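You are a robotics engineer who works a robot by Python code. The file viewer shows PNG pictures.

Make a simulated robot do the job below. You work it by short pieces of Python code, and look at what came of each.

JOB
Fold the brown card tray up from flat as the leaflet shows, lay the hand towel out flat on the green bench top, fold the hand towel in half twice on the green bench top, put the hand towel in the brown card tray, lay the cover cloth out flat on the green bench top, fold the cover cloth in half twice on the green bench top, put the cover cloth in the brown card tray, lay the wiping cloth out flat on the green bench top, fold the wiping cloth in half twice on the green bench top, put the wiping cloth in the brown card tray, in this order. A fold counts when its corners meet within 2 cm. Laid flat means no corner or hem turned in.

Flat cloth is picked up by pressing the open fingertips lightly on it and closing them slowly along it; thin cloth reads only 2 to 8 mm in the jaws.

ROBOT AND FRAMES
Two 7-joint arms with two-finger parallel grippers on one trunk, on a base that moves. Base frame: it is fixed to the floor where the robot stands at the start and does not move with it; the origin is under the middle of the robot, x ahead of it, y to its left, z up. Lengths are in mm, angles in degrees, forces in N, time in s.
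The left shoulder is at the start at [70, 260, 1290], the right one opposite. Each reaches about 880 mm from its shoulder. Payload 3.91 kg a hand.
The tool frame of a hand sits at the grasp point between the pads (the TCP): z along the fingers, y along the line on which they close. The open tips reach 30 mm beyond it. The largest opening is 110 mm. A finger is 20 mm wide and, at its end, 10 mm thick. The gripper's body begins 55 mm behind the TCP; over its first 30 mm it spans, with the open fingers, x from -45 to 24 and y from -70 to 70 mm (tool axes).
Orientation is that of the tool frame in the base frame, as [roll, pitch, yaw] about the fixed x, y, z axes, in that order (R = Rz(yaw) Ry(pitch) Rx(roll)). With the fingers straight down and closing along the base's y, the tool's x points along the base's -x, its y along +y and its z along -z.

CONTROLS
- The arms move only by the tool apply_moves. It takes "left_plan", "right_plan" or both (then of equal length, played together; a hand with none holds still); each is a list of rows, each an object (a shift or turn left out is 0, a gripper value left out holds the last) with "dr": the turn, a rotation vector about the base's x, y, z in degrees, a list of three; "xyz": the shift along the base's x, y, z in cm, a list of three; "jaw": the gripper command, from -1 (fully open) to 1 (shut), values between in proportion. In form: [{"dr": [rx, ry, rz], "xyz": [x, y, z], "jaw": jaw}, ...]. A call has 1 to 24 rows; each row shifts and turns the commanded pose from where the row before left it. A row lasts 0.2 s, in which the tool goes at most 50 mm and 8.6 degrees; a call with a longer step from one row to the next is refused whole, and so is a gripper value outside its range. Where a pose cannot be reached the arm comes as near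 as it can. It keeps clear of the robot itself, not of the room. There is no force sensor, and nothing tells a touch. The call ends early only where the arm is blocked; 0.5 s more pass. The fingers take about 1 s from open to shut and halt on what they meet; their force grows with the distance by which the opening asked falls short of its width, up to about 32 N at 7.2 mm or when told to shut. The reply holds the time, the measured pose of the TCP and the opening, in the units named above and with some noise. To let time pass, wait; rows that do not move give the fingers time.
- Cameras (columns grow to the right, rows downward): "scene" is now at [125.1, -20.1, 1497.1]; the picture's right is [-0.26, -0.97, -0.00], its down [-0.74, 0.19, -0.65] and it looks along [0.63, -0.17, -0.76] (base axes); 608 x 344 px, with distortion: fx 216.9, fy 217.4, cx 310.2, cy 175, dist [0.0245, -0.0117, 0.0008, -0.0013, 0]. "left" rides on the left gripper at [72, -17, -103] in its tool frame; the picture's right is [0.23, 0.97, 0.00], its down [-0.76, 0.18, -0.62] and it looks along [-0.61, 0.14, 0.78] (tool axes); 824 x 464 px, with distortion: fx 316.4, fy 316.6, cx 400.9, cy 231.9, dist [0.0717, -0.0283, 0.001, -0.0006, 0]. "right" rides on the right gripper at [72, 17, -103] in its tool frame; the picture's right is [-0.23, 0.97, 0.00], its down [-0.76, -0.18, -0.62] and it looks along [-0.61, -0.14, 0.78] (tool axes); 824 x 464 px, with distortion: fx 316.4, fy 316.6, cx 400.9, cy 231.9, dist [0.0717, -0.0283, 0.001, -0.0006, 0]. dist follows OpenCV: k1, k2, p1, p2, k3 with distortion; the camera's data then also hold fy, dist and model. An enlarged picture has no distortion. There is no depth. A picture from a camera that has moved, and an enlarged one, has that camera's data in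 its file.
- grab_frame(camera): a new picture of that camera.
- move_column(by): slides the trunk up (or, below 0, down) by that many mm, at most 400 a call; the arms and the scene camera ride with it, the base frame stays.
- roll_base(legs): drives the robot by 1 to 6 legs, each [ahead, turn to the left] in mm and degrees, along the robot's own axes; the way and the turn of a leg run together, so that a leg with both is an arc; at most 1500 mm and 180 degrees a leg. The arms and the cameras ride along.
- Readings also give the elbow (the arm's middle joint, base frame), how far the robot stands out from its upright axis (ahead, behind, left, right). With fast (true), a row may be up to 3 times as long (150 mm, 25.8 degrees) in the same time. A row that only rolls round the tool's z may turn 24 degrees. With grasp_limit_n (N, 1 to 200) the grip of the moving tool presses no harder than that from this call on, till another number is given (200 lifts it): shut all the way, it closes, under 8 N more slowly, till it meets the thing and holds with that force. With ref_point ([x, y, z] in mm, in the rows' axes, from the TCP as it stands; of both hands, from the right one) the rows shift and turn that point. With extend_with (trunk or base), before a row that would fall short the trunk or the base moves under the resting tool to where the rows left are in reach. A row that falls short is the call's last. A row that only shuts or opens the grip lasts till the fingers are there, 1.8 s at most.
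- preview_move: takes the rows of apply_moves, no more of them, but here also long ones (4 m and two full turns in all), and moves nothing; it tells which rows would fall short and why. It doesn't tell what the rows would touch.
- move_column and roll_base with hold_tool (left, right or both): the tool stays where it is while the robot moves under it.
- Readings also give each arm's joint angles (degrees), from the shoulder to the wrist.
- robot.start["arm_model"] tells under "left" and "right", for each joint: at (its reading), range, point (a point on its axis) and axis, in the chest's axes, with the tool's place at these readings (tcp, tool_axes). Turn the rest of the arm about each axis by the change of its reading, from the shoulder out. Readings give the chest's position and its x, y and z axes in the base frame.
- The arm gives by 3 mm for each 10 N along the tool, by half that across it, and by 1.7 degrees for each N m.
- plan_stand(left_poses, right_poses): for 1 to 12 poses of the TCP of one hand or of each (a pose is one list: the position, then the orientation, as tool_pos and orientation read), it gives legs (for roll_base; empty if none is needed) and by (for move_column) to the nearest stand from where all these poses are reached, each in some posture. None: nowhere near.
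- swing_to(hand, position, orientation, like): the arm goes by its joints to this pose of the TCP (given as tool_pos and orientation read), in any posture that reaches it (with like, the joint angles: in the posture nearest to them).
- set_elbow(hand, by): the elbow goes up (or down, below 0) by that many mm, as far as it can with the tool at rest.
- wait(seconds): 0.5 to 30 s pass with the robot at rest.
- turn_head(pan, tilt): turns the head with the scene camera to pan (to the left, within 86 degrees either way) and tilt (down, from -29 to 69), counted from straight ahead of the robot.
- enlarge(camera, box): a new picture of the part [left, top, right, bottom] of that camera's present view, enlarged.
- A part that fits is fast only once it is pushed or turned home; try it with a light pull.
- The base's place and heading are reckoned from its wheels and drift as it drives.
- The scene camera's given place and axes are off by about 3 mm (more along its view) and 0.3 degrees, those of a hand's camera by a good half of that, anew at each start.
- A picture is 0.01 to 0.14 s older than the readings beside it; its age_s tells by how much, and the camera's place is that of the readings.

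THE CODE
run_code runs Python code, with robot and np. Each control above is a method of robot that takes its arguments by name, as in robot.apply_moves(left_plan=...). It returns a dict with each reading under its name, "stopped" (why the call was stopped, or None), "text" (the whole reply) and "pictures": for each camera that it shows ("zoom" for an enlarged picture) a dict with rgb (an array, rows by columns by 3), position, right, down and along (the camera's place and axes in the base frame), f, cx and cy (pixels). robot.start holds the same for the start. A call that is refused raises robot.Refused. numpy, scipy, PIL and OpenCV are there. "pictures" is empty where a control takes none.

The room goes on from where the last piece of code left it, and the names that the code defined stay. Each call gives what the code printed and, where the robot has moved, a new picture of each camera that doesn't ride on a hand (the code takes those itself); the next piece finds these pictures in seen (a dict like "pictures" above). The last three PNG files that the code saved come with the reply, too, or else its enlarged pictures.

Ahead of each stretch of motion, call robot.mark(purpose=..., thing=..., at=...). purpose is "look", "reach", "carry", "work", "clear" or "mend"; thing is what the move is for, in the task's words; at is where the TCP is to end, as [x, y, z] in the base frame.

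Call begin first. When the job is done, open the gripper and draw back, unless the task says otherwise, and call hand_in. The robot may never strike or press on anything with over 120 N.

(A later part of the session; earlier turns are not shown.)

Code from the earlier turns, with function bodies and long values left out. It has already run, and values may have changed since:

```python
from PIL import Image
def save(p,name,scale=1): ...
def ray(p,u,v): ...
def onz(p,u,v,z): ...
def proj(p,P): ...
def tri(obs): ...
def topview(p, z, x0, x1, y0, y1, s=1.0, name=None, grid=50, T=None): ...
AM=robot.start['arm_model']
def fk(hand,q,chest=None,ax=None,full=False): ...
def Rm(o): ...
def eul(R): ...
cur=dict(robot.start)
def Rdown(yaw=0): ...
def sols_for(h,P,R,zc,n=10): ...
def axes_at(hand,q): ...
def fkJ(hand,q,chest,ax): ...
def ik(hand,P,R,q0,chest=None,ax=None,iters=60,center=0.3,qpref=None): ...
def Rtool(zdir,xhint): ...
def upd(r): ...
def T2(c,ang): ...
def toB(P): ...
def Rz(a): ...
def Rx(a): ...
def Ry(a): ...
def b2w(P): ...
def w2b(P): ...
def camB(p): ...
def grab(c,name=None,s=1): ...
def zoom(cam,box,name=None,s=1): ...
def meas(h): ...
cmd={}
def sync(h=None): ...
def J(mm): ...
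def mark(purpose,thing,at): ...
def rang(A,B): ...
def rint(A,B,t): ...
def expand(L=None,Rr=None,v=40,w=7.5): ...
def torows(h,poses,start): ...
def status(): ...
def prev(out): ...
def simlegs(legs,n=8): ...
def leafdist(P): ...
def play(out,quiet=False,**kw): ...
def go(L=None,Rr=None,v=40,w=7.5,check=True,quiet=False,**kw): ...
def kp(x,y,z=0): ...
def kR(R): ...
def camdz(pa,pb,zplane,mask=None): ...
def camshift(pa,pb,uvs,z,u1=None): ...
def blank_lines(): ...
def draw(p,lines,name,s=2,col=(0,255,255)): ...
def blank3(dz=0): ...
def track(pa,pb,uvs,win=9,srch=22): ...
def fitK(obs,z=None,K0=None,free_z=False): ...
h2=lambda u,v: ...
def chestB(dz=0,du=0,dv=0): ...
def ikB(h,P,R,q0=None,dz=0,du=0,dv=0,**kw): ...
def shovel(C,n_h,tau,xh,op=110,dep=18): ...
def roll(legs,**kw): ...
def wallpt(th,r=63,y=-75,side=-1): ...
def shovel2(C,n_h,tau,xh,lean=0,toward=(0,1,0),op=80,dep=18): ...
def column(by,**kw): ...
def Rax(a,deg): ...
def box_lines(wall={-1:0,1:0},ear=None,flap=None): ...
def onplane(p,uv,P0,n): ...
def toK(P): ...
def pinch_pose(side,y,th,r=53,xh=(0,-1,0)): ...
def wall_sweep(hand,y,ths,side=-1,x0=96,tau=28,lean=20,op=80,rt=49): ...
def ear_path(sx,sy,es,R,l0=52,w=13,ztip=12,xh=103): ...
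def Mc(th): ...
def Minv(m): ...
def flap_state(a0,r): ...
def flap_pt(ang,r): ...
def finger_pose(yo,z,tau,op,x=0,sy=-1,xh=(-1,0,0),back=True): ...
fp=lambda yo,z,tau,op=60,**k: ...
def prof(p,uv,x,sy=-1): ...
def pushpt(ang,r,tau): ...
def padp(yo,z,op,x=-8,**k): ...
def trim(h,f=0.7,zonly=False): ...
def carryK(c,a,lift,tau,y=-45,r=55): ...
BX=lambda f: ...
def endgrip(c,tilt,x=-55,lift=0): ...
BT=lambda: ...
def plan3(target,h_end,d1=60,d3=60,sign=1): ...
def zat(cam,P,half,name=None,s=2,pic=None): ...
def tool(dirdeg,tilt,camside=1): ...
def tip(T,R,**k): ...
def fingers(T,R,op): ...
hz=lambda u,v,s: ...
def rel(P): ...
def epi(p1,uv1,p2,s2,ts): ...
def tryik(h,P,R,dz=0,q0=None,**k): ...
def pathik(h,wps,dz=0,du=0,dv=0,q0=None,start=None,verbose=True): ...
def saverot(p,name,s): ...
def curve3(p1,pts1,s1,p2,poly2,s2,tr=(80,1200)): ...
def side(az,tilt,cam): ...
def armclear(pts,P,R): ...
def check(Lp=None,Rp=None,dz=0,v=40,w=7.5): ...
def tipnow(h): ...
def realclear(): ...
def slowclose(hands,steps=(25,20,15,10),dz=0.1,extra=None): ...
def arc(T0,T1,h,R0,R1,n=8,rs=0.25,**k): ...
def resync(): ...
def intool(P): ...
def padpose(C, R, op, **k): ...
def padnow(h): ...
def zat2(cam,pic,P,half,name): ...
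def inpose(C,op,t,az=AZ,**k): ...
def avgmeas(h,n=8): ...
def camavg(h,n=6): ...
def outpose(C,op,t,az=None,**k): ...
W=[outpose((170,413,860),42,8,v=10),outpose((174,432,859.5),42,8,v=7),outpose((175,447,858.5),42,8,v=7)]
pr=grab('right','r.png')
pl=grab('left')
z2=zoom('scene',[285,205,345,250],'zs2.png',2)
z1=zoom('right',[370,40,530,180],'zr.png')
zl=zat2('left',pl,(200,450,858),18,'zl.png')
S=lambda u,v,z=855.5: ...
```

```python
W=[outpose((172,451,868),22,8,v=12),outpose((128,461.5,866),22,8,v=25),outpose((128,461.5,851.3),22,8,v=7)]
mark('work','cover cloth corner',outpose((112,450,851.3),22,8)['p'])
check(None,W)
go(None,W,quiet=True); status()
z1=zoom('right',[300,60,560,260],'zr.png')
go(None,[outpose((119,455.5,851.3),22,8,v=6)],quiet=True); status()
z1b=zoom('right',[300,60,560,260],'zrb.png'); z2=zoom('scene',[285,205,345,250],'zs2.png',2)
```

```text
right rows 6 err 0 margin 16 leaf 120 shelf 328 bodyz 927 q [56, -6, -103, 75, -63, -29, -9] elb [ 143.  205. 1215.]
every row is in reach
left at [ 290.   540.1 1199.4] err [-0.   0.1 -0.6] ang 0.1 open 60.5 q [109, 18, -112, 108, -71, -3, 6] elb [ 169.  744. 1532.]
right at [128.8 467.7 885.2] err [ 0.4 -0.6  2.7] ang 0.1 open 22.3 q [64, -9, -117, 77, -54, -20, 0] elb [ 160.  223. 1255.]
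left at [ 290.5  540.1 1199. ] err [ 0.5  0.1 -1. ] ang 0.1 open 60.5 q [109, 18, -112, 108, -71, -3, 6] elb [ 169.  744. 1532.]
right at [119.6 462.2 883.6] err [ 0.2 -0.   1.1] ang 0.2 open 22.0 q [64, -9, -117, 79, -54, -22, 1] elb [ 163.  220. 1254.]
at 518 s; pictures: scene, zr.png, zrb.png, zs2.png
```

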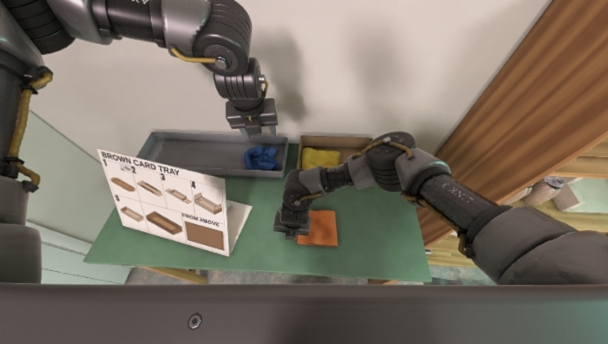

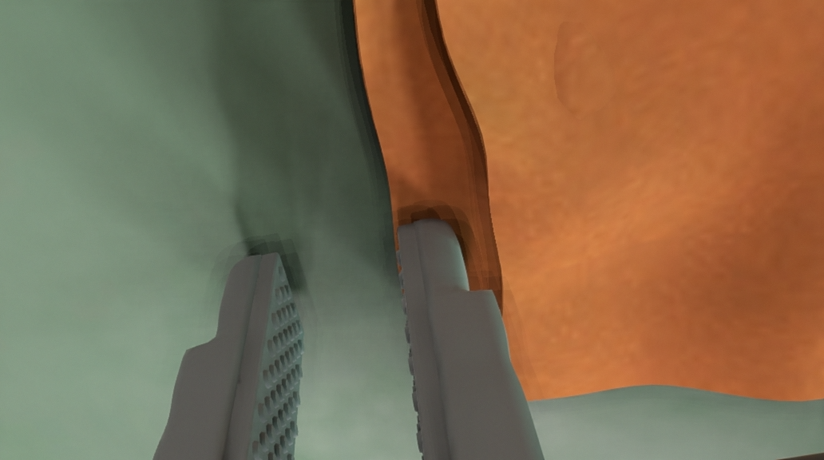

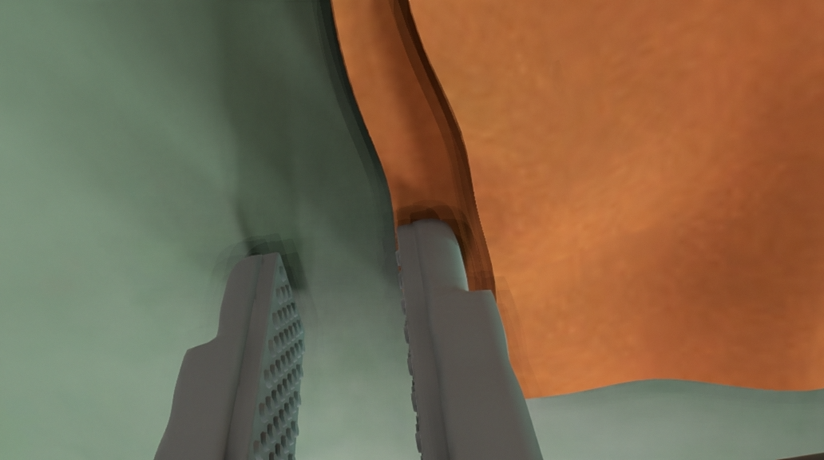

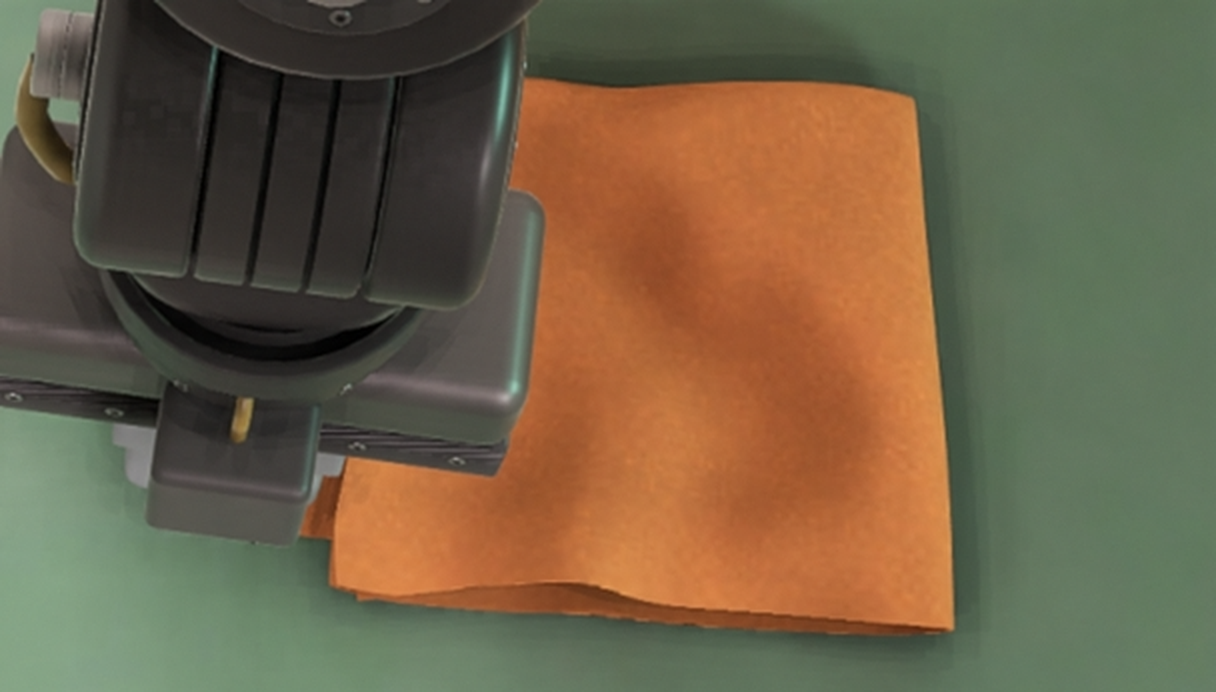

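```python
A0=np.array([88.3,420.6,864.0])
W=[outpose((119,456,864),22,6,v=10),outpose(A0+[0,0,6],38,-2.4,az=57,v=20)]
check(None,W+[outpose(A0+[0,0,-14],38,-2.4,az=57)])
go(None,W,quiet=True); status()
pr=grab('right','r.png'); z1=zoom('right',[270,60,560,260],'zr.png'); z2=zoom('scene',[285,205,345,250],'zs2.png',2)
```

```text
right rows 8 err 0 margin 9 leaf 122 shelf 337 bodyz 931 q [58, -10, -109, 75, -72, -26, 32] elb [ 141.  229. 1224.]
every row is in reach
left at [ 290.9  541.  1199.6] err [ 0.9  1.  -0.4] ang 0.1 open 60.5 q [109, 18, -112, 108, -71, -3, 6] elb [ 169.  744. 1532.]
right at [100.3 436.4 898. ] err [ 1.  -1.2 -1.2] ang 0.1 open 38.5 q [61, -10, -110, 79, -73, -24, 37] elb [ 155.  230. 1242.]
at 520 s; pictures: scene, r.png, zr.png, zs2.png
```

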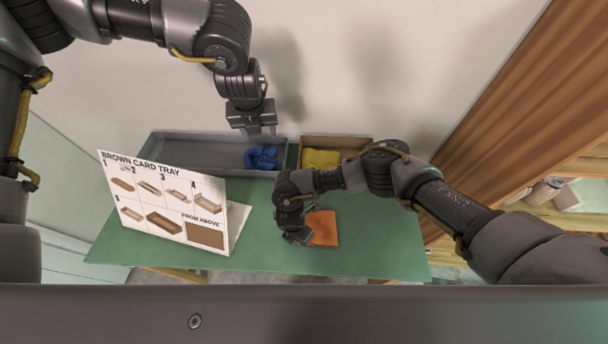

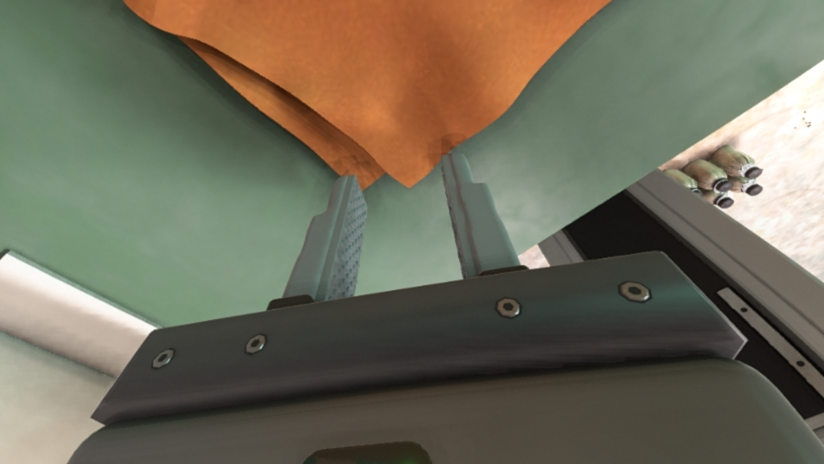

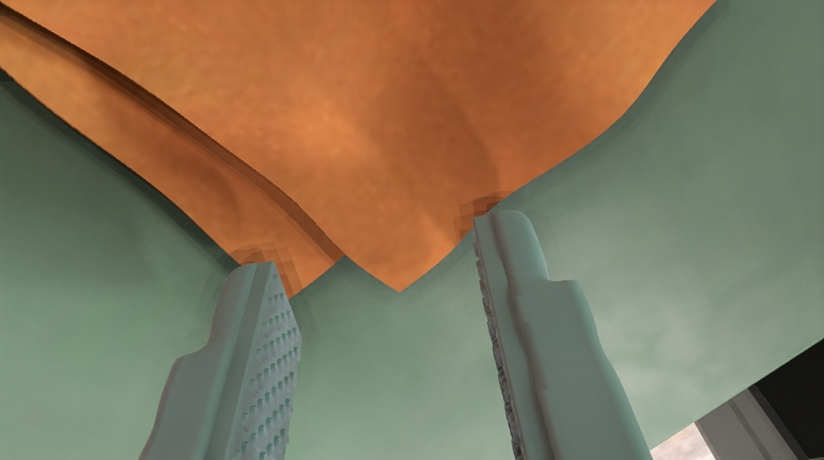

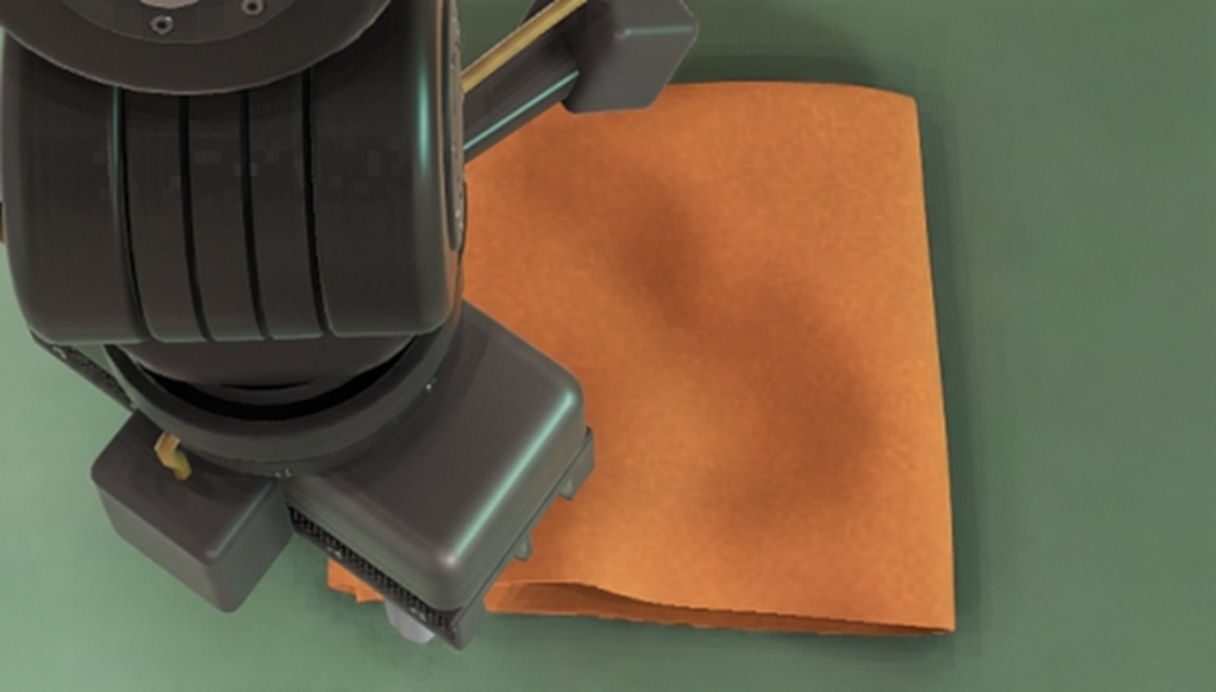

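```python
print('L4',onz(z1,400,292,864).round(1),'L4 near edge',[onz(z1,*q,866).round(1).tolist() for q in[(470,232),(560,165),(620,120)]],'L4 hem',[onz(z1,*q,864).round(1).tolist() for q in[(343,256),(290,200),(200,130)]])
print('L3 side',onz(z1,292,298,857).round(1),onz(z1,343,256,858).round(1),'L3 hem',[onz(z1,*q,856).round(1).tolist() for q in[(240,265),(160,192),(60,120)]])
print('pads',onz(z1,273,263,867.5).round(1),onz(z1,302,340,867.5).round(1),onz(z1,475,217,869).round(1))
p,R=meas('right'); T=p+R[:,2]*30; print(T, fingers(T,R,38.5)[0][:2],fingers(T,R,38.5)[1][:2])
w=outpose(A0+[0,0,-9],38,-2.4,az=57); T=w['p']+w['R'][:,2]*30
draw(z1,fingers(T,w['R'],38),'zr.png',1)
```

```text
L4 [ 92.3 439.5 864. ] L4 near edge [[92.5, 419.5, 866.0], [90.1, 398.6, 866.0], [88.8, 385.8, 866.0]] L4 hem [[107.0, 441.4, 864.0], [122.7, 439.4, 864.0], [143.4, 440.1, 864.0]]
L3 side [106.  459.5 857. ] [104.9 443.7 858. ] L3 hem [[119.3, 461.3, 856.0], [141.3, 458.9, 856.0], [163.2, 459.6, 856.0]]
pads [117.5 450.7 867.5] [101.2 461.  867.5] [ 95.5 416.  869. ]
[ 99.7 435.3 868. ] [array([ 80.8, 424.7, 868.8]), array([ 97.6, 413.8, 868.8])] [array([101.8, 456.9, 867.2]), array([118.6, 446. , 867.3])]
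at 520 s; pictures: zr.png
```

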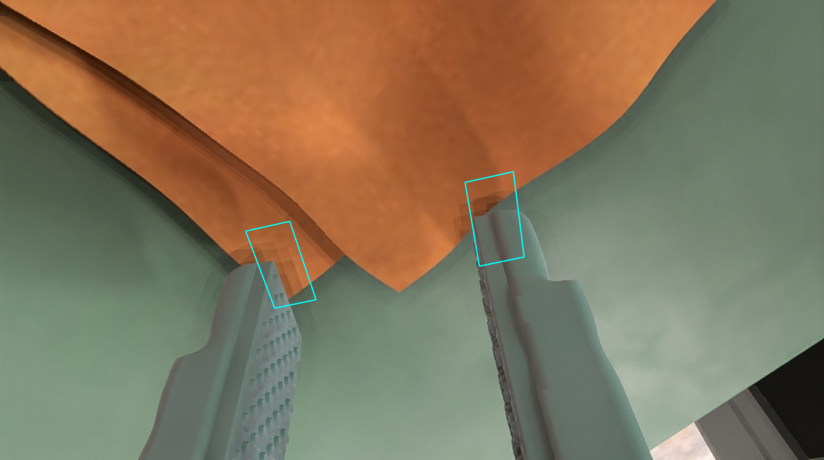

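```python
A0=np.array([91.3,420.6,849.8])
go(None,[outpose(A0+[0,0,12],40,-2.4,az=57,v=12),outpose(A0,40,-2.4,az=57,v=6)],quiet=True); status()
z0=zoom('right',[290,90,520,230])
go(None,[outpose(A0,36,-2.6,az=57),outpose(A0,32,-2.8,az=57)],quiet=True,check=False); status()
z1=zoom('right',[290,90,520,230]); z2=zoom('scene',[285,205,345,250],'zs2.png',2)
Image.fromarray(np.hstack([z0['rgb'],z1['rgb']])).save('m.png')
```

```text
left at [ 289.   540.4 1200.9] err [-1.   0.4  0.9] ang 0.1 open 60.5 q [109, 18, -112, 108, -71, -3, 6] elb [ 169.  744. 1532.]
right at [101.6 439.8 881.8] err [-1.2  1.4  2.9] ang 0.6 open 39.1 q [60, -11, -111, 76, -70, -24, 34] elb [ 146.  236. 1237.]
left at [ 289.2  540.4 1200.9] err [-0.8  0.4  0.9] ang 0.1 open 60.5 q [109, 18, -112, 108, -71, -3, 6] elb [ 169.  744. 1532.]
right at [101.2 437.2 882.6] err [0.4 2.  3.6] ang 0.5 open 28.9 q [60, -11, -111, 76, -70, -24, 34] elb [ 146.  236. 1237.]
at 522 s; pictures: scene, zs2.png, m.png
```

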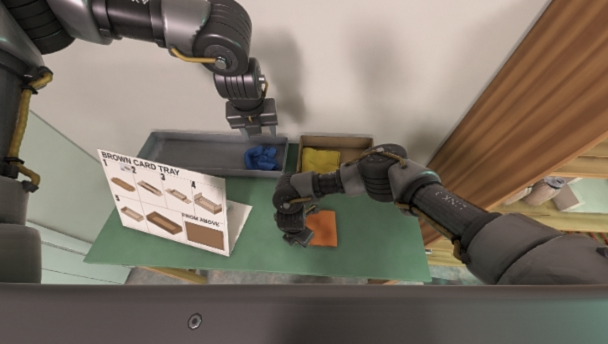

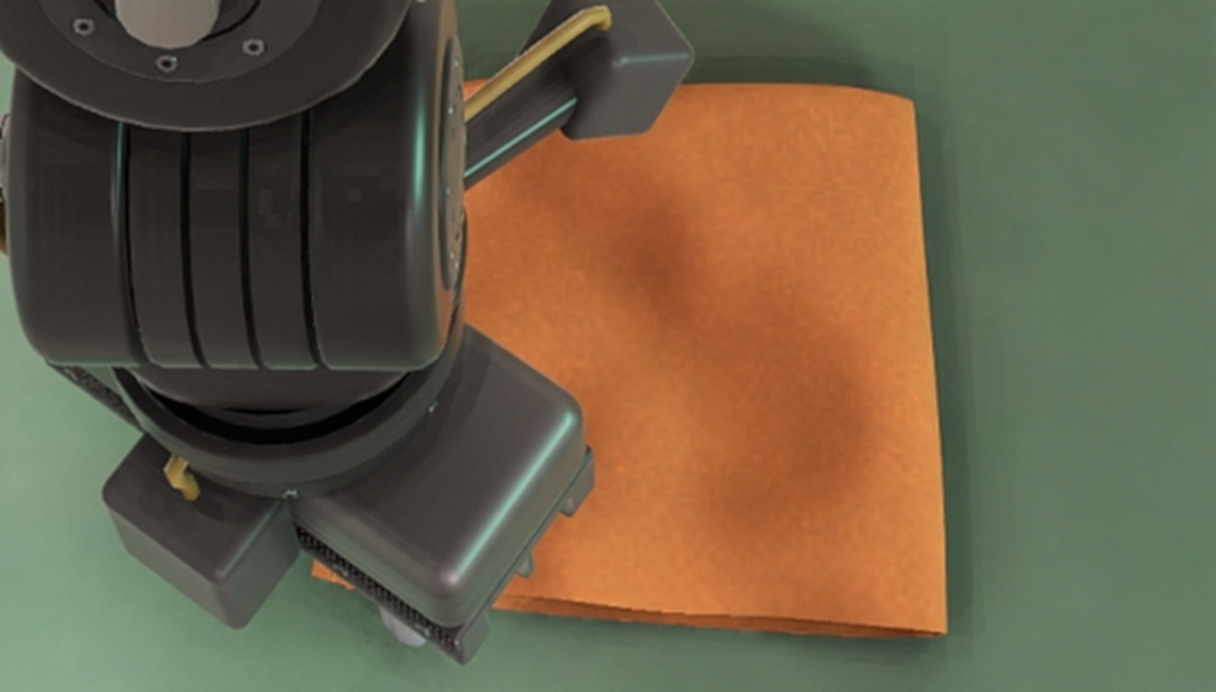

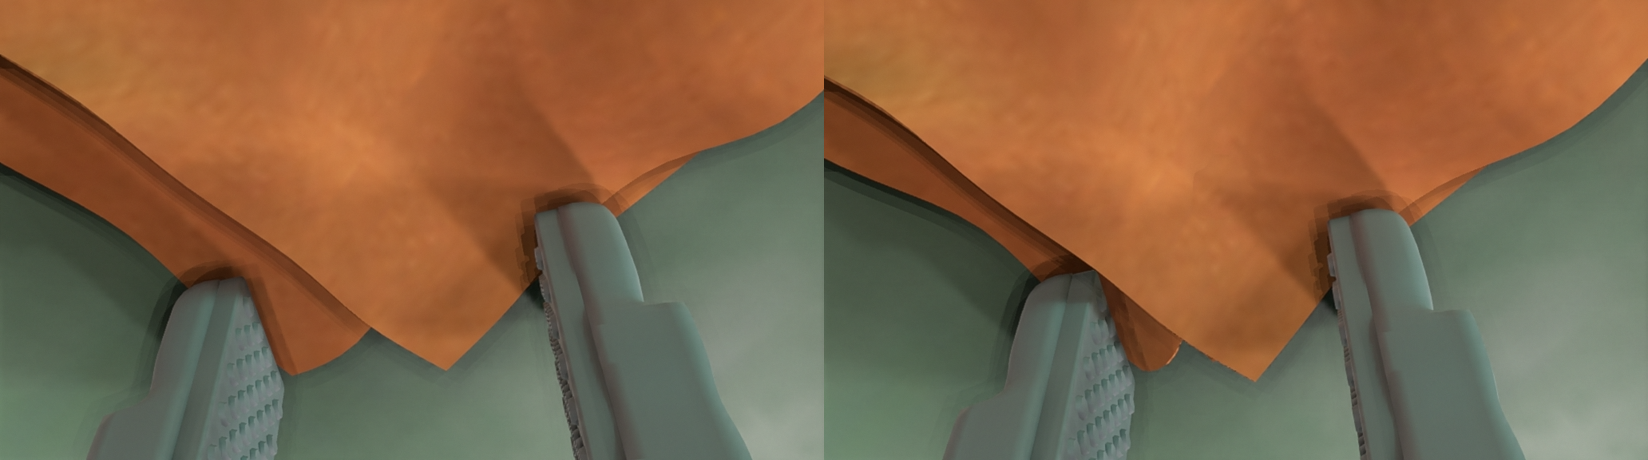

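```python
go(None,[outpose(A0,26,-3.1,az=57),outpose(A0,22,-3.4,az=57)],quiet=True,check=False); status()
z0=zoom('right',[290,90,520,230])
o=cur['right_opening']
go(None,[dict(d=[0,0,6],v=6),dict(d=[0,0,28],v=14)],quiet=True,check=False); status()
z1=zoom('right',[290,90,520,230]); z2=zoom('scene',[285,205,345,250],'zs2.png',2); pr=grab('right','r.png')
Image.fromarray(np.hstack([z0['rgb'],z1['rgb']])).save('m.png')
```

```text
left at [ 289.3  540.7 1200.9] err [-0.7  0.7  0.9] ang 0.1 open 60.5 q [109, 18, -112, 108, -71, -3, 6] elb [ 169.  744. 1532.]
right at [ 98.9 433.4 881.3] err [0.6 2.1 2.2] ang 0.8 open 22.1 q [60, -10, -111, 77, -71, -24, 34] elb [ 146.  235. 1233.]
left at [ 290.7  541.2 1198.4] err [ 0.7  1.2 -1.6] ang 0.1 open 60.5 q [109, 18, -112, 108, -71, -3, 6] elb [ 169.  744. 1532.]
right at [ 97.6 431.9 910. ] err [-0.6  0.6 -3.1] ang 0.4 open 21.9 q [65, -11, -113, 83, -72, -21, 41] elb [ 160.  234. 1262.]
at 524 s; pictures: scene, zs2.png, r.png, m.png
```

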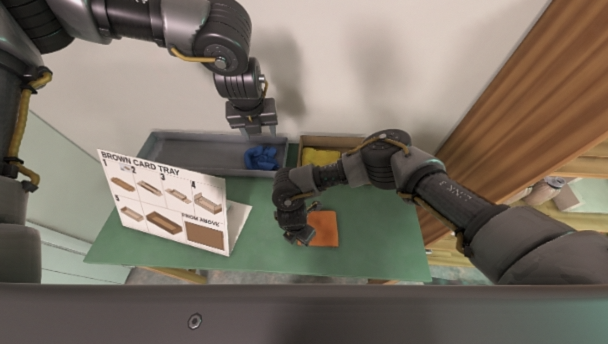

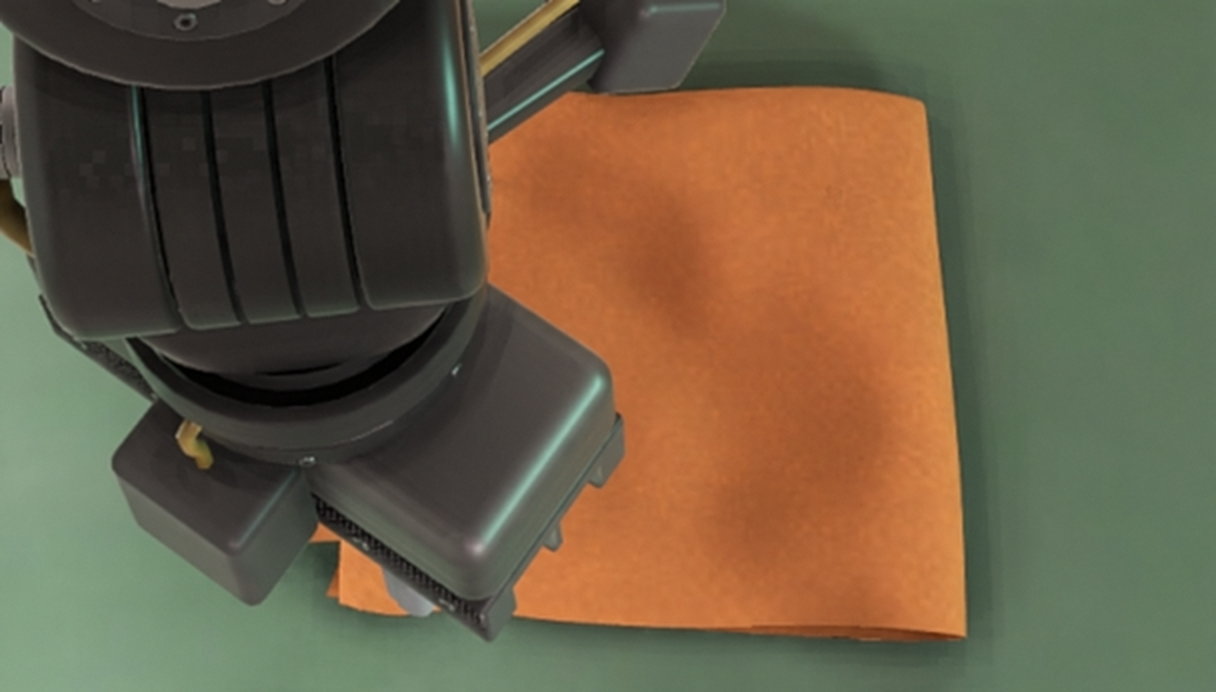

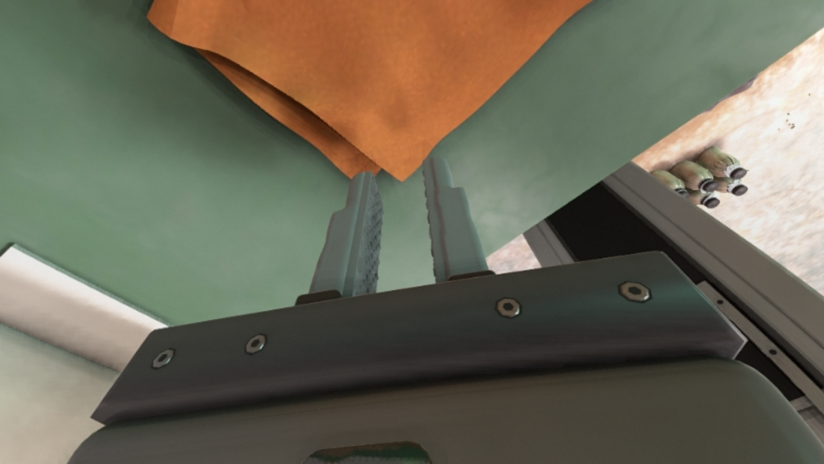

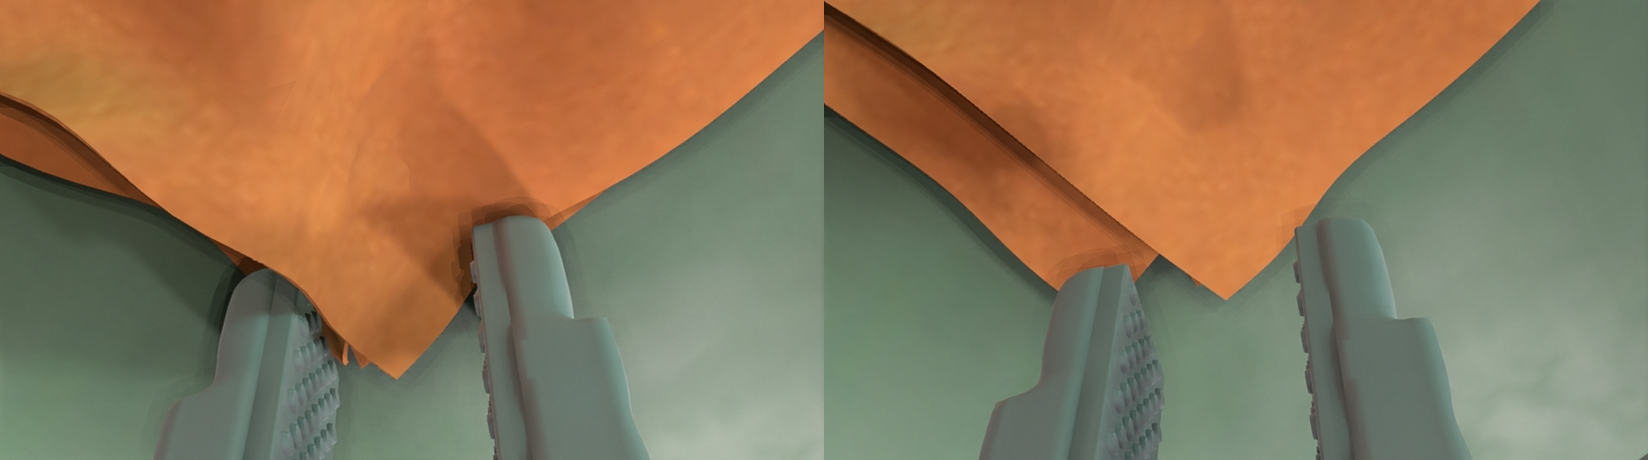

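```python
za=zoom('scene',[318,236,346,252],'za.png',2)
S=lambda u,v,z=855.5:onz(z2,*hz(u,v,2),z).round(1)
for n,q in dict(L1=(327,596,854),L4=(340,602,863),L3side=(310,542,857),bend=(966,638,858),bendfar=(925,102,860)).items(): print(n,S(*q))
pl=grab('left','l.png'); print(pr['position'])
```

```text
L1 [ 90.2 438.8 854. ]
L4 [ 86.5 435.1 863. ]
L3side [101.4 443.4 857. ]
bend [ 86.1 294.4 858. ]
bendfar [214.5 301.3 860. ]
[ 153.6  385.2 1014.5]
at 524 s; pictures: za.png, l.png
```

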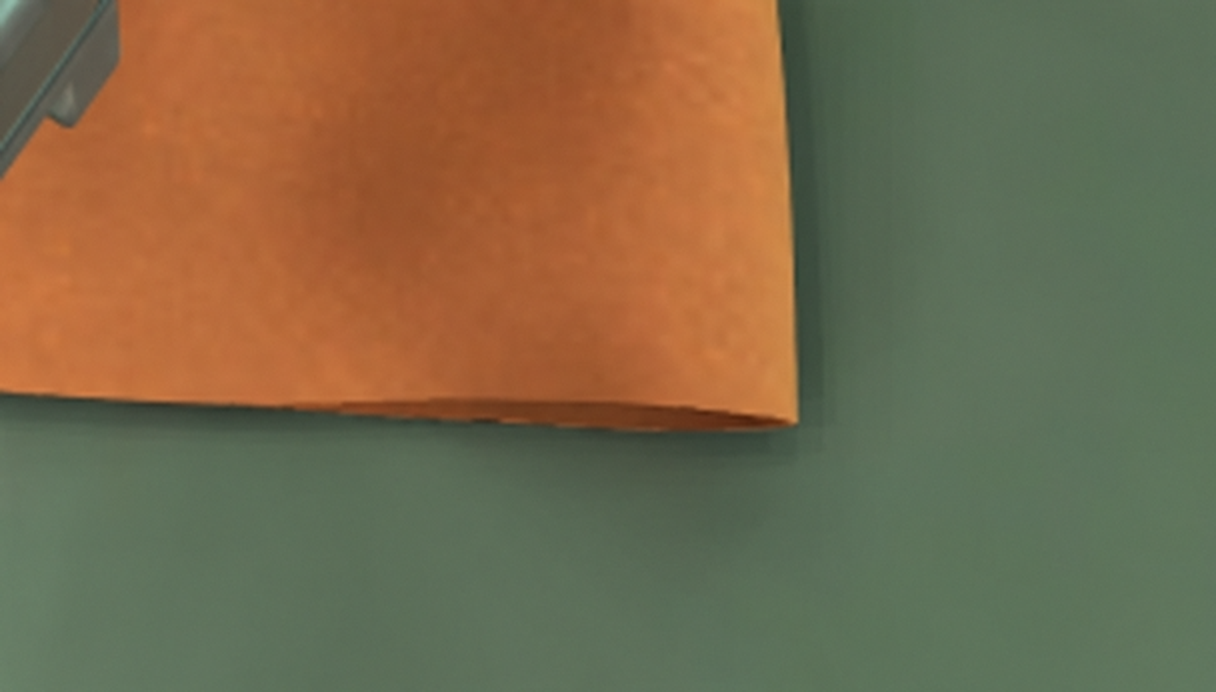

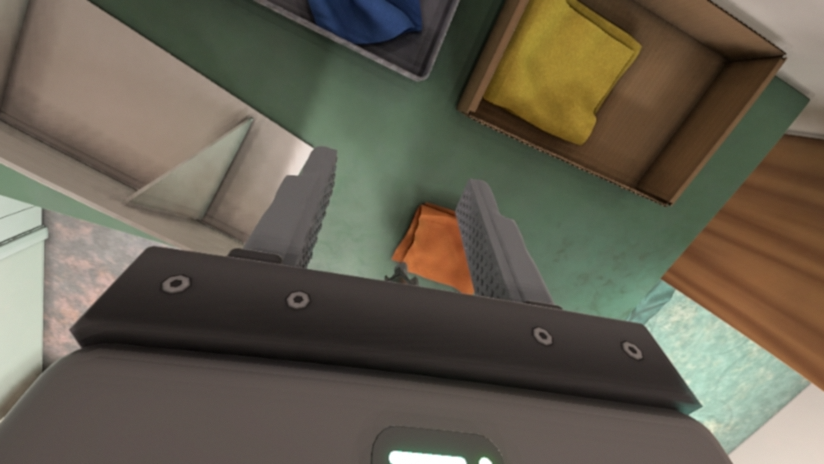

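```python
print(AM['left']['range'],AM['right']['range'])
def foldLR(u0,v1,tl_land=20,lean=8,tR_land=-5,wid=98,Ln=292):
    uL=u0; uR=u0+wid; vp=v1-20; va=v1-Ln/2; ve=v1-Ln+32
    def RL_(t): return Ry(-lean)@side(-90,t,-1)
    def RR_(t): return Ry(lean)@side(-90,t,1)
    L=[tip((uL-40,vp+60,1050),Ry(-lean)@side(-45,0,-1) if False else rint(cmd['left'][1],side(0,0,-1),0.99)),tip((uL,vp,900),RL_(0)),tip((uL,vp,853),RL_(0)),tip((uL,va,965),RL_(tl_land/2)),tip((uL,ve,860),RL_(tl_land)),tip((uL,ve-30,865),RL_(tl_land+5))]
    R=[tip((uR,vp-150,950),RR_(0)),tip((uR,vp,900),RR_(0)),tip((uR,vp,853),RR_(0)),tip((uR,va,965),RR_(tR_land/2)),tip((uR,ve,860),RR_(tR_land)),tip((uR,ve-30,865),RR_(0))]
    return L,R
print((Ry(8)@side(-90,0,1))[:,2])
for u0,v1,tl in((101,440,35),(150,490,20),(190,490,15),(190,470,20)):
    print('--',u0,v1,tl)
    try: check(*foldLR(u0,v1,tl))
    except Exception as e: print('ERR',str(e)[:300])
```

```text
[[-66.0, 170.0], [-23.0, 147.0], [-147.0, 147.0], [2.0, 144.0], [-84.0, 84.0], [-115.0, 115.0], [-172.0, 172.0]] [[-66.0, 170.0], [-23.0, 147.0], [-147.0, 147.0], [2.0, 144.0], [-84.0, 84.0], [-115.0, 115.0], [-172.0, 172.0]]
[-0.1  0.  -1. ]
-- 101 440 35
left rows 39 err 58 margin 0 leaf 86 shelf 376 bodyz 882 q [69, -23, -147, 74, 3, -21, -172] elb [ 132.  490. 1279.]
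right rows 39 err 0 margin 13 leaf 141 shelf 101 bodyz 934 q [67, 30, -109, 87, -62, -12, -31] elb [ 157.  -30. 1282.]
left hand would fall short: row 24 (row 24: joint 2, 3, 7 at its end (1 is at the shoulder); short by 51.0 mm and 8.0 degrees; the last pose is in reach with the trunk moved by -550.0 mm; with extend_with the robot looks for a place from which the rows are in reach)
-- 150 490 20
left rows 39 err 27 margin 0 leaf 55 shelf 390 bodyz 909 q [74, -23, -144, 73, -18, -14, -172] elb [ 144.  489. 1308.]
right rows 39 err 76 margin 0 leaf 121 shelf 160 bodyz 934 q [68, 20, -109, 73, -63, -5, -33] elb [ 180.   35. 1283.]
left hand would fall short: row 24 (row 24: joint 2, 7 at its end (1 is at the shoulder); short by 18.0 mm and 2.0 degrees; the last pose is in reach with the trunk moved by -500.0 mm; with extend_with the robot looks for a place from which the rows are in reach)
right hand would fall short: row 18 (row 18: joint 2 at its end (1 is at the shoulder); short by 47.0 mm and 0.0 degrees; another postur
-- 190 490 15
left rows 39 err 58 margin 0 leaf 61 shelf 376 bodyz 917 q [74, -23, -144, 64, -24, -5, -172] elb [ 144.  489. 1307.]
right rows 39 err 192 margin 0 leaf 136 shelf 188 bodyz 934 q [69, 15, -110, 60, -63, 1, -40] elb [ 187.   63. 1285.]
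left hand would fall short: row 18, 24 (row 18: joint 3, 7 at its end (1 is at the shoulder); short by 24.0 mm and 0.0 degrees; the last pose is in reach with the trunk moved by -500.0 mm; with extend_with the robot looks for a place from which the rows are in reach)
right hand would fall short: row 16, 17, 18, 19 (row 16: joint 2, 3 at its end (1 is at the shoulder); short by 14.0 mm and 0.0 degr
-- 190 470 20
left rows 39 err 62 margin 0 leaf 74 shelf 366 bodyz 909 q [73, -23, -146, 62, -17, -5, -172] elb [ 142.  490. 1301.]
right rows 39 err 131 margin 0 leaf 138 shelf 172 bodyz 934 q [69, 18, -110, 62, -63, 1, -41] elb [ 184.   47. 1287.]
left hand would fall short: row 18, 19, 24 (row 18: joint 3, 7 at its end (1 is at the shoulder); short by 8.0 mm and 0.0 degrees; the last pose is in reach with the trunk moved by -500.0 mm; with extend_with the robot looks for a place from which the rows are in reach)
right hand would fall short: row 16, 17, 18, 19 (row 16: the arm would meet the other arm; short by 9.0 mm and 0.0 degrees; anoth
at 524 s; pictures: scene
```

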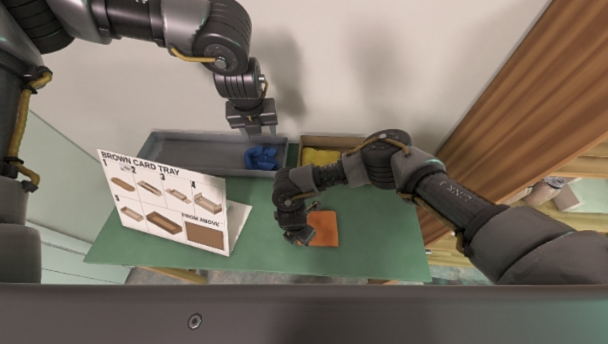

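```python
def twoh(lean,sp=104,vc=376,tl=12):
    RL_=lambda t:Rx(-lean)@side(0,t,1); RR_=lambda t:Rx(lean)@side(0,t,-1)
    pts=[(280,920,-3),(280,853,-3),(150,965,5),(35,860,tl),(0,866,0),(0,920,0),(270,920,0)]
    L=[tip((280,vc+sp/2+60,1020),RL_(0))]+[tip((u,vc+sp/2,z),RL_(t)) for u,z,t in pts]
    R=[tip((250,vc-sp/2-20,930),RR_(0))]+[tip((u,vc-sp/2,z),RR_(t)) for u,z,t in pts]
    return L,R
for lean in (0,4,8,12):
    print('-- lean',lean); check(*twoh(lean))
```

```text
-- lean 0
left rows 36 err 0 margin 9 leaf 63 shelf 558 bodyz 929 q [75, -1, -111, 67, -65, -7, 67] elb [ 179.  619. 1317.]
right rows 36 err 0 margin 8 leaf 139 shelf 218 bodyz 929 q [75, 6, -111, 75, -65, -9, 72] elb [ 203.  125. 1319.]
left hand would fall short: row 14, 15, 16 (row 14: the arm would meet the other arm; short by 12.0 mm and 1.0 degrees; another posture of the arm reaches the last pose; with extend_with the robot looks for a place from which the rows are in reach)
right hand would fall short: row 16 (row 16: the arm would meet the other arm; short by 52.0 mm and 3.0 degrees; another posture of the arm reaches the
-- lean 4
left rows 36 err 0 margin 10 leaf 56 shelf 572 bodyz 927 q [73, 2, -108, 70, -63, -8, 65] elb [ 177.  642. 1310.]
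right rows 36 err 0 margin 10 leaf 140 shelf 196 bodyz 927 q [74, 10, -108, 77, -63, -10, 70] elb [ 200.  102. 1311.]
left hand would fall short: row 17 (row 17: the arm would meet the other arm; short by 7.0 mm and 0.0 degrees; another posture of the arm reaches the last pose; with extend_with the robot looks for a place from which the rows are in reach)
-- lean 8
left rows 37 err 0 margin 11 leaf 57 shelf 580 bodyz 925 q [72, 6, -105, 72, -62, -9, 63] elb [ 174.  664. 1301.]
right rows 37 err 0 margin 11 leaf 140 shelf 175 bodyz 925 q [72, 13, -104, 79, -61, -11, 67] elb [ 195.   79. 1301.]
every row is in reach
-- lean 12
left rows 37 err 0 margin 12 leaf 61 shelf 588 bodyz 922 q [70, 9, -101, 74, -60, -9, 59] elb [ 168.  684. 1291.]
right rows 37 err 0 margin 12 leaf 140 shelf 155 bodyz 922 q [69, 16, -100, 81, -60, -12, 63] elb [ 188.   58. 1290.]
every row is in reach
at 524 s; pictures: scene
```

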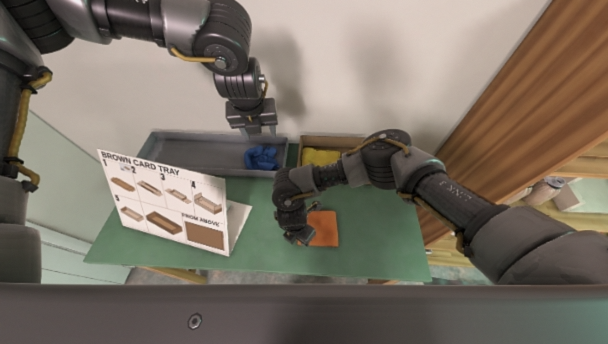

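```python
c0=np.array([152,369.]); c1=np.array([224,364.])
def ctr(c,z,az,**k): return tip((c[0],c[1],z),side(az,0,-1),**k)
W1=[ctr(c0,880,57,j=J(70),v=25),ctr(c0,851.8,57,v=10)]
W2=[ctr(c1,851.8,57-88,v=12,w=7.5)]
mark('mend','cover cloth, turn it to fold again',ctr(c1,851.8,-31)['p'])
check(None,W1+W2+[ctr(c1,885,-31)])
```

```text
right rows 20 err 0 margin 10 leaf 145 shelf 270 bodyz 937 q [62, 3, -95, 72, -74, -24, 100] elb [ 172.  145. 1246.]
every row is in reach
at 524 s; pictures: scene
```

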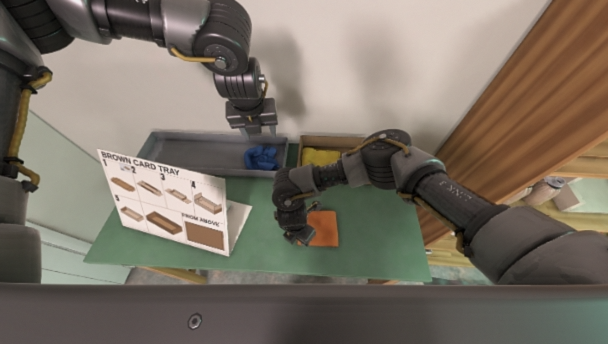

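```python
go(None,W1,quiet=True); status()
go(None,W2,quiet=True); status()
pr=grab('right','r.png'); zs=zoom('scene',[270,175,380,250],'zs.png',2); pl=grab('left')
zl=zat2('left',pl,(230,364,860),70,'zl.png')
```

```text
left at [ 288.8  541.  1200.1] err [-1.2  1.   0.1] ang 0.1 open 60.5 q [109, 18, -112, 108, -71, -3, 6] elb [ 169.  744. 1532.]
right at [150.5 369.4 883.3] err [-1.5  0.4  1.5] ang 0.1 open 70.6 q [65, 0, -115, 83, -62, -22, 29] elb [ 176.  160. 1256.]
left at [ 289.2  541.  1200. ] err [-0.8  1.   0. ] ang 0.1 open 60.5 q [109, 18, -112, 108, -71, -3, 6] elb [ 164.  743. 1536.]
right at [222.1 364.2 881.6] err [-1.9  0.2 -0.2] ang 0.2 open 69.4 q [58, 2, -94, 66, -71, -26, 94] elb [ 158.  152. 1225.]
at 529 s; pictures: scene, r.png, zs.png, zl.png
```

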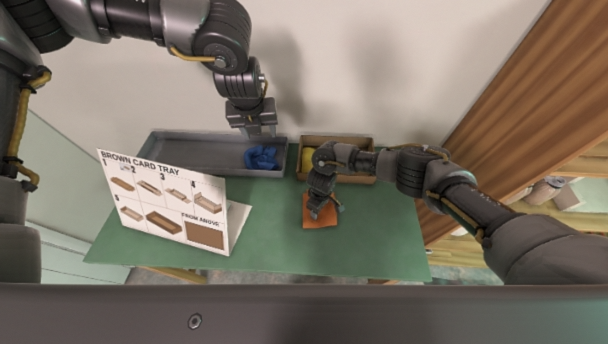

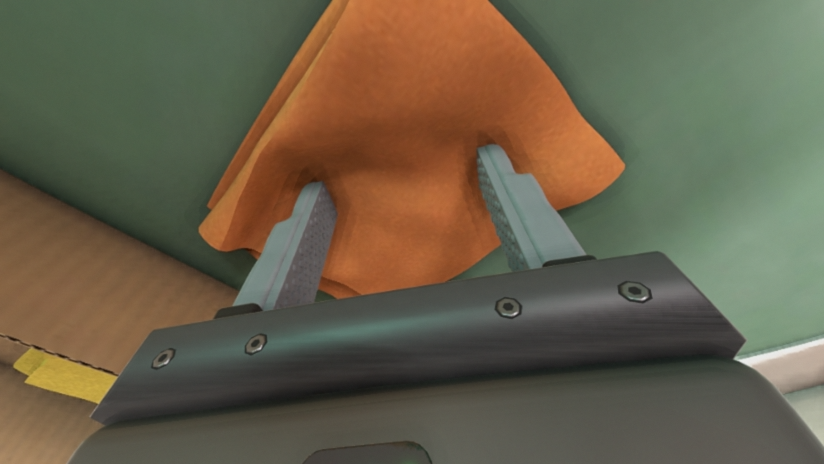

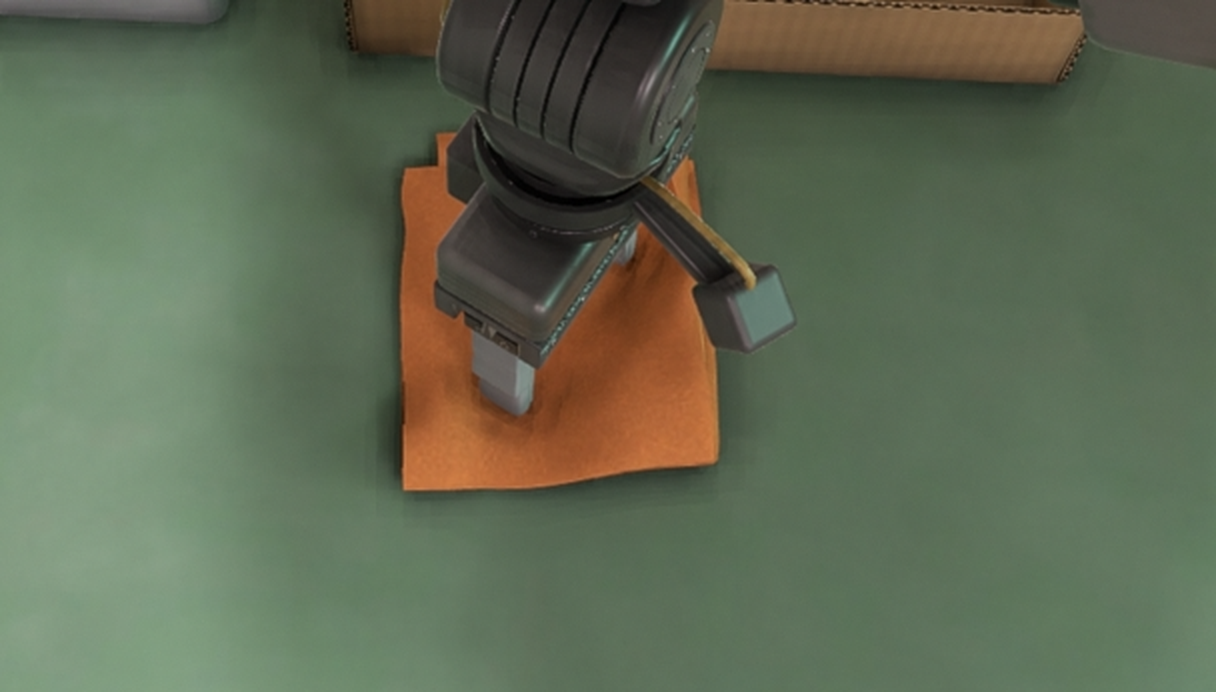

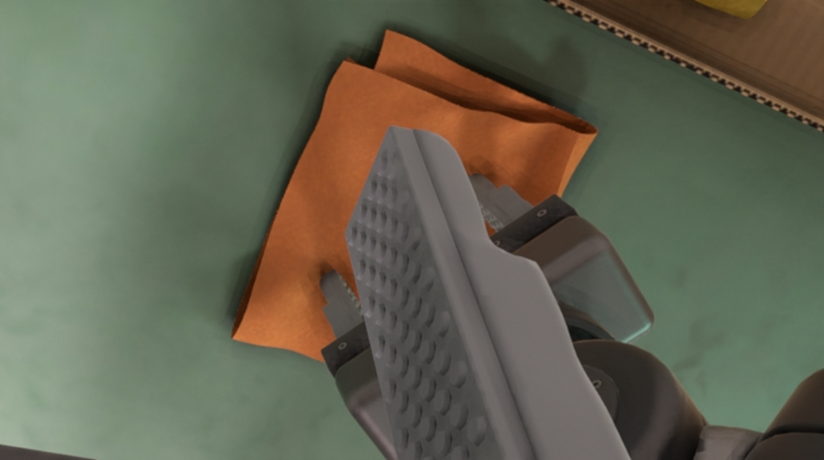

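```python
S=lambda u,v,z=855.5:onz(zs,*hz(u,v,2),z).round(1)
for n,q in dict(L4=(403,168,862),L3=(438,133,855),nearL=(403,490,860),nearR=(717,462,860),farR=(692,160,860)).items(): print(n,S(*q))
for n,q in dict(L4=(343,62,862),L3=(386,30,855),L3mid=(490,80,855),L4mid=(470,108,864),farR=(597,131,860),L4r=(560,124,868),nearL=(233,338,860)).items(): print('Lcam',n,onz(zl,*q).round(1))
print('tray wall base',S(355,52,853),S(1062,82,853))
```

```text
L4 [285.7 429.5 862. ]
L3 [307.5 415.7 855. ]
nearL [144.5 420.7 860. ]
nearR [161.3 297.8 860. ]
farR [296.2 305.5 860. ]
Lcam L4 [288.  433.5 862. ]
Lcam L3 [307.  420.1 855. ]
Lcam L3mid [305.3 365.6 855. ]
Lcam L4mid [291.4 371.6 864. ]
Lcam farR [303.9 309.5 860. ]
Lcam L4r [300.8 331.5 868. ]
Lcam nearL [147. 423. 860.]
tray wall base [348.6 455.3 853. ] [346.7 139.4 853. ]
at 529 s; pictures: none, as the robot has not moved
```

```python
LEAN=10
def HR(h,t,lean=None,az=0):
    lean=LEAN if lean is None else lean
    return Rz(az)@(Rx(-lean)@side(0,t,1) if h=='left' else Rx(lean)@side(0,t,-1))
def pinpose(h,C,op,t,lean=None,az=0,far=False,**k):
    # C: low (outer) corner of the near finger's pad (far=True: of the far finger's pad)
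    R=HR(h,t,lean,az); yh=R[:,1]*np.sign(R[0,1])
    k.setdefault('j',J(op))
    return tip(np.array(C,float)-R[:,0]*9+yh*op/2*(-1 if far else 1),R,**k)
CL=np.array([258,412,850.5]); CR=np.array([268,309,850.5])
Lp=[dict(p=[288,525,1150],R=rint(cmd['left'][1],HR('left',-1),0.25)),pinpose('left',CL+[0,25,90],53,-1),pinpose('left',CL+[0,0,25],53,-1,v=25)]
Rp=[dict(d=[0,0,25],v=25),pinpose('right',CR+[0,0,30],41,-1),pinpose('right',CR+[0,0,25],41,-1)]
check(Lp+[pinpose('left',CL,53,-1)],Rp+[pinpose('right',CR,41,-1)])
```

```text
left rows 16 err 0 margin 15 leaf 76 shelf 559 bodyz 930 q [64, -2, -104, 49, -56, -5, 48] elb [ 153.  611. 1252.]
right rows 16 err 0 margin 12 leaf 211 shelf 208 bodyz 930 q [62, 11, -98, 62, -57, -10, 49] elb [ 173.   94. 1245.]
every row is in reach
at 529 s; pictures: scene
```

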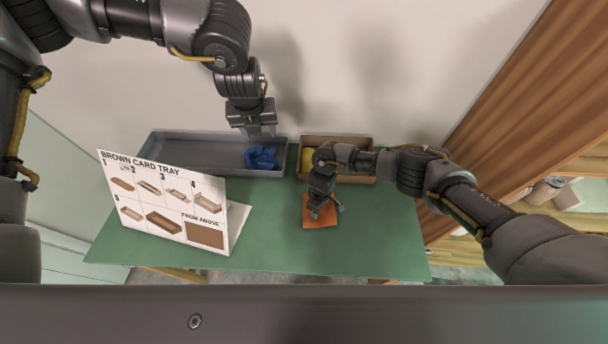

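```python
mark('mend','cover cloth, open the second fold',pinpose('left',CL,53,-1)['p'])
go(Lp,Rp,quiet=True); status()
pl=grab('left'); pr=grab('right')
zl=zat2('left',pl,(285,405,860),85,'zl.png'); zr=zat2('right',pr,(285,318,860),85,'zr.png')
zs=zoom('scene',[280,175,360,240],'zs.png',2)
```

```text
left at [287.4 406.3 906.9] err [ 2.3 -1.9  0.8] ang 0.2 open 53.5 q [69, -1, -110, 56, -55, -1, 56] elb [ 166.  622. 1279.]
right at [287.5 311.9 904.8] err [-1.6 -0.8 -1.5] ang 0.1 open 41.5 q [65, 12, -100, 67, -58, -10, 54] elb [ 183.   82. 1264.]
at 532 s; pictures: scene, zl.png, zr.png, zs.png
```

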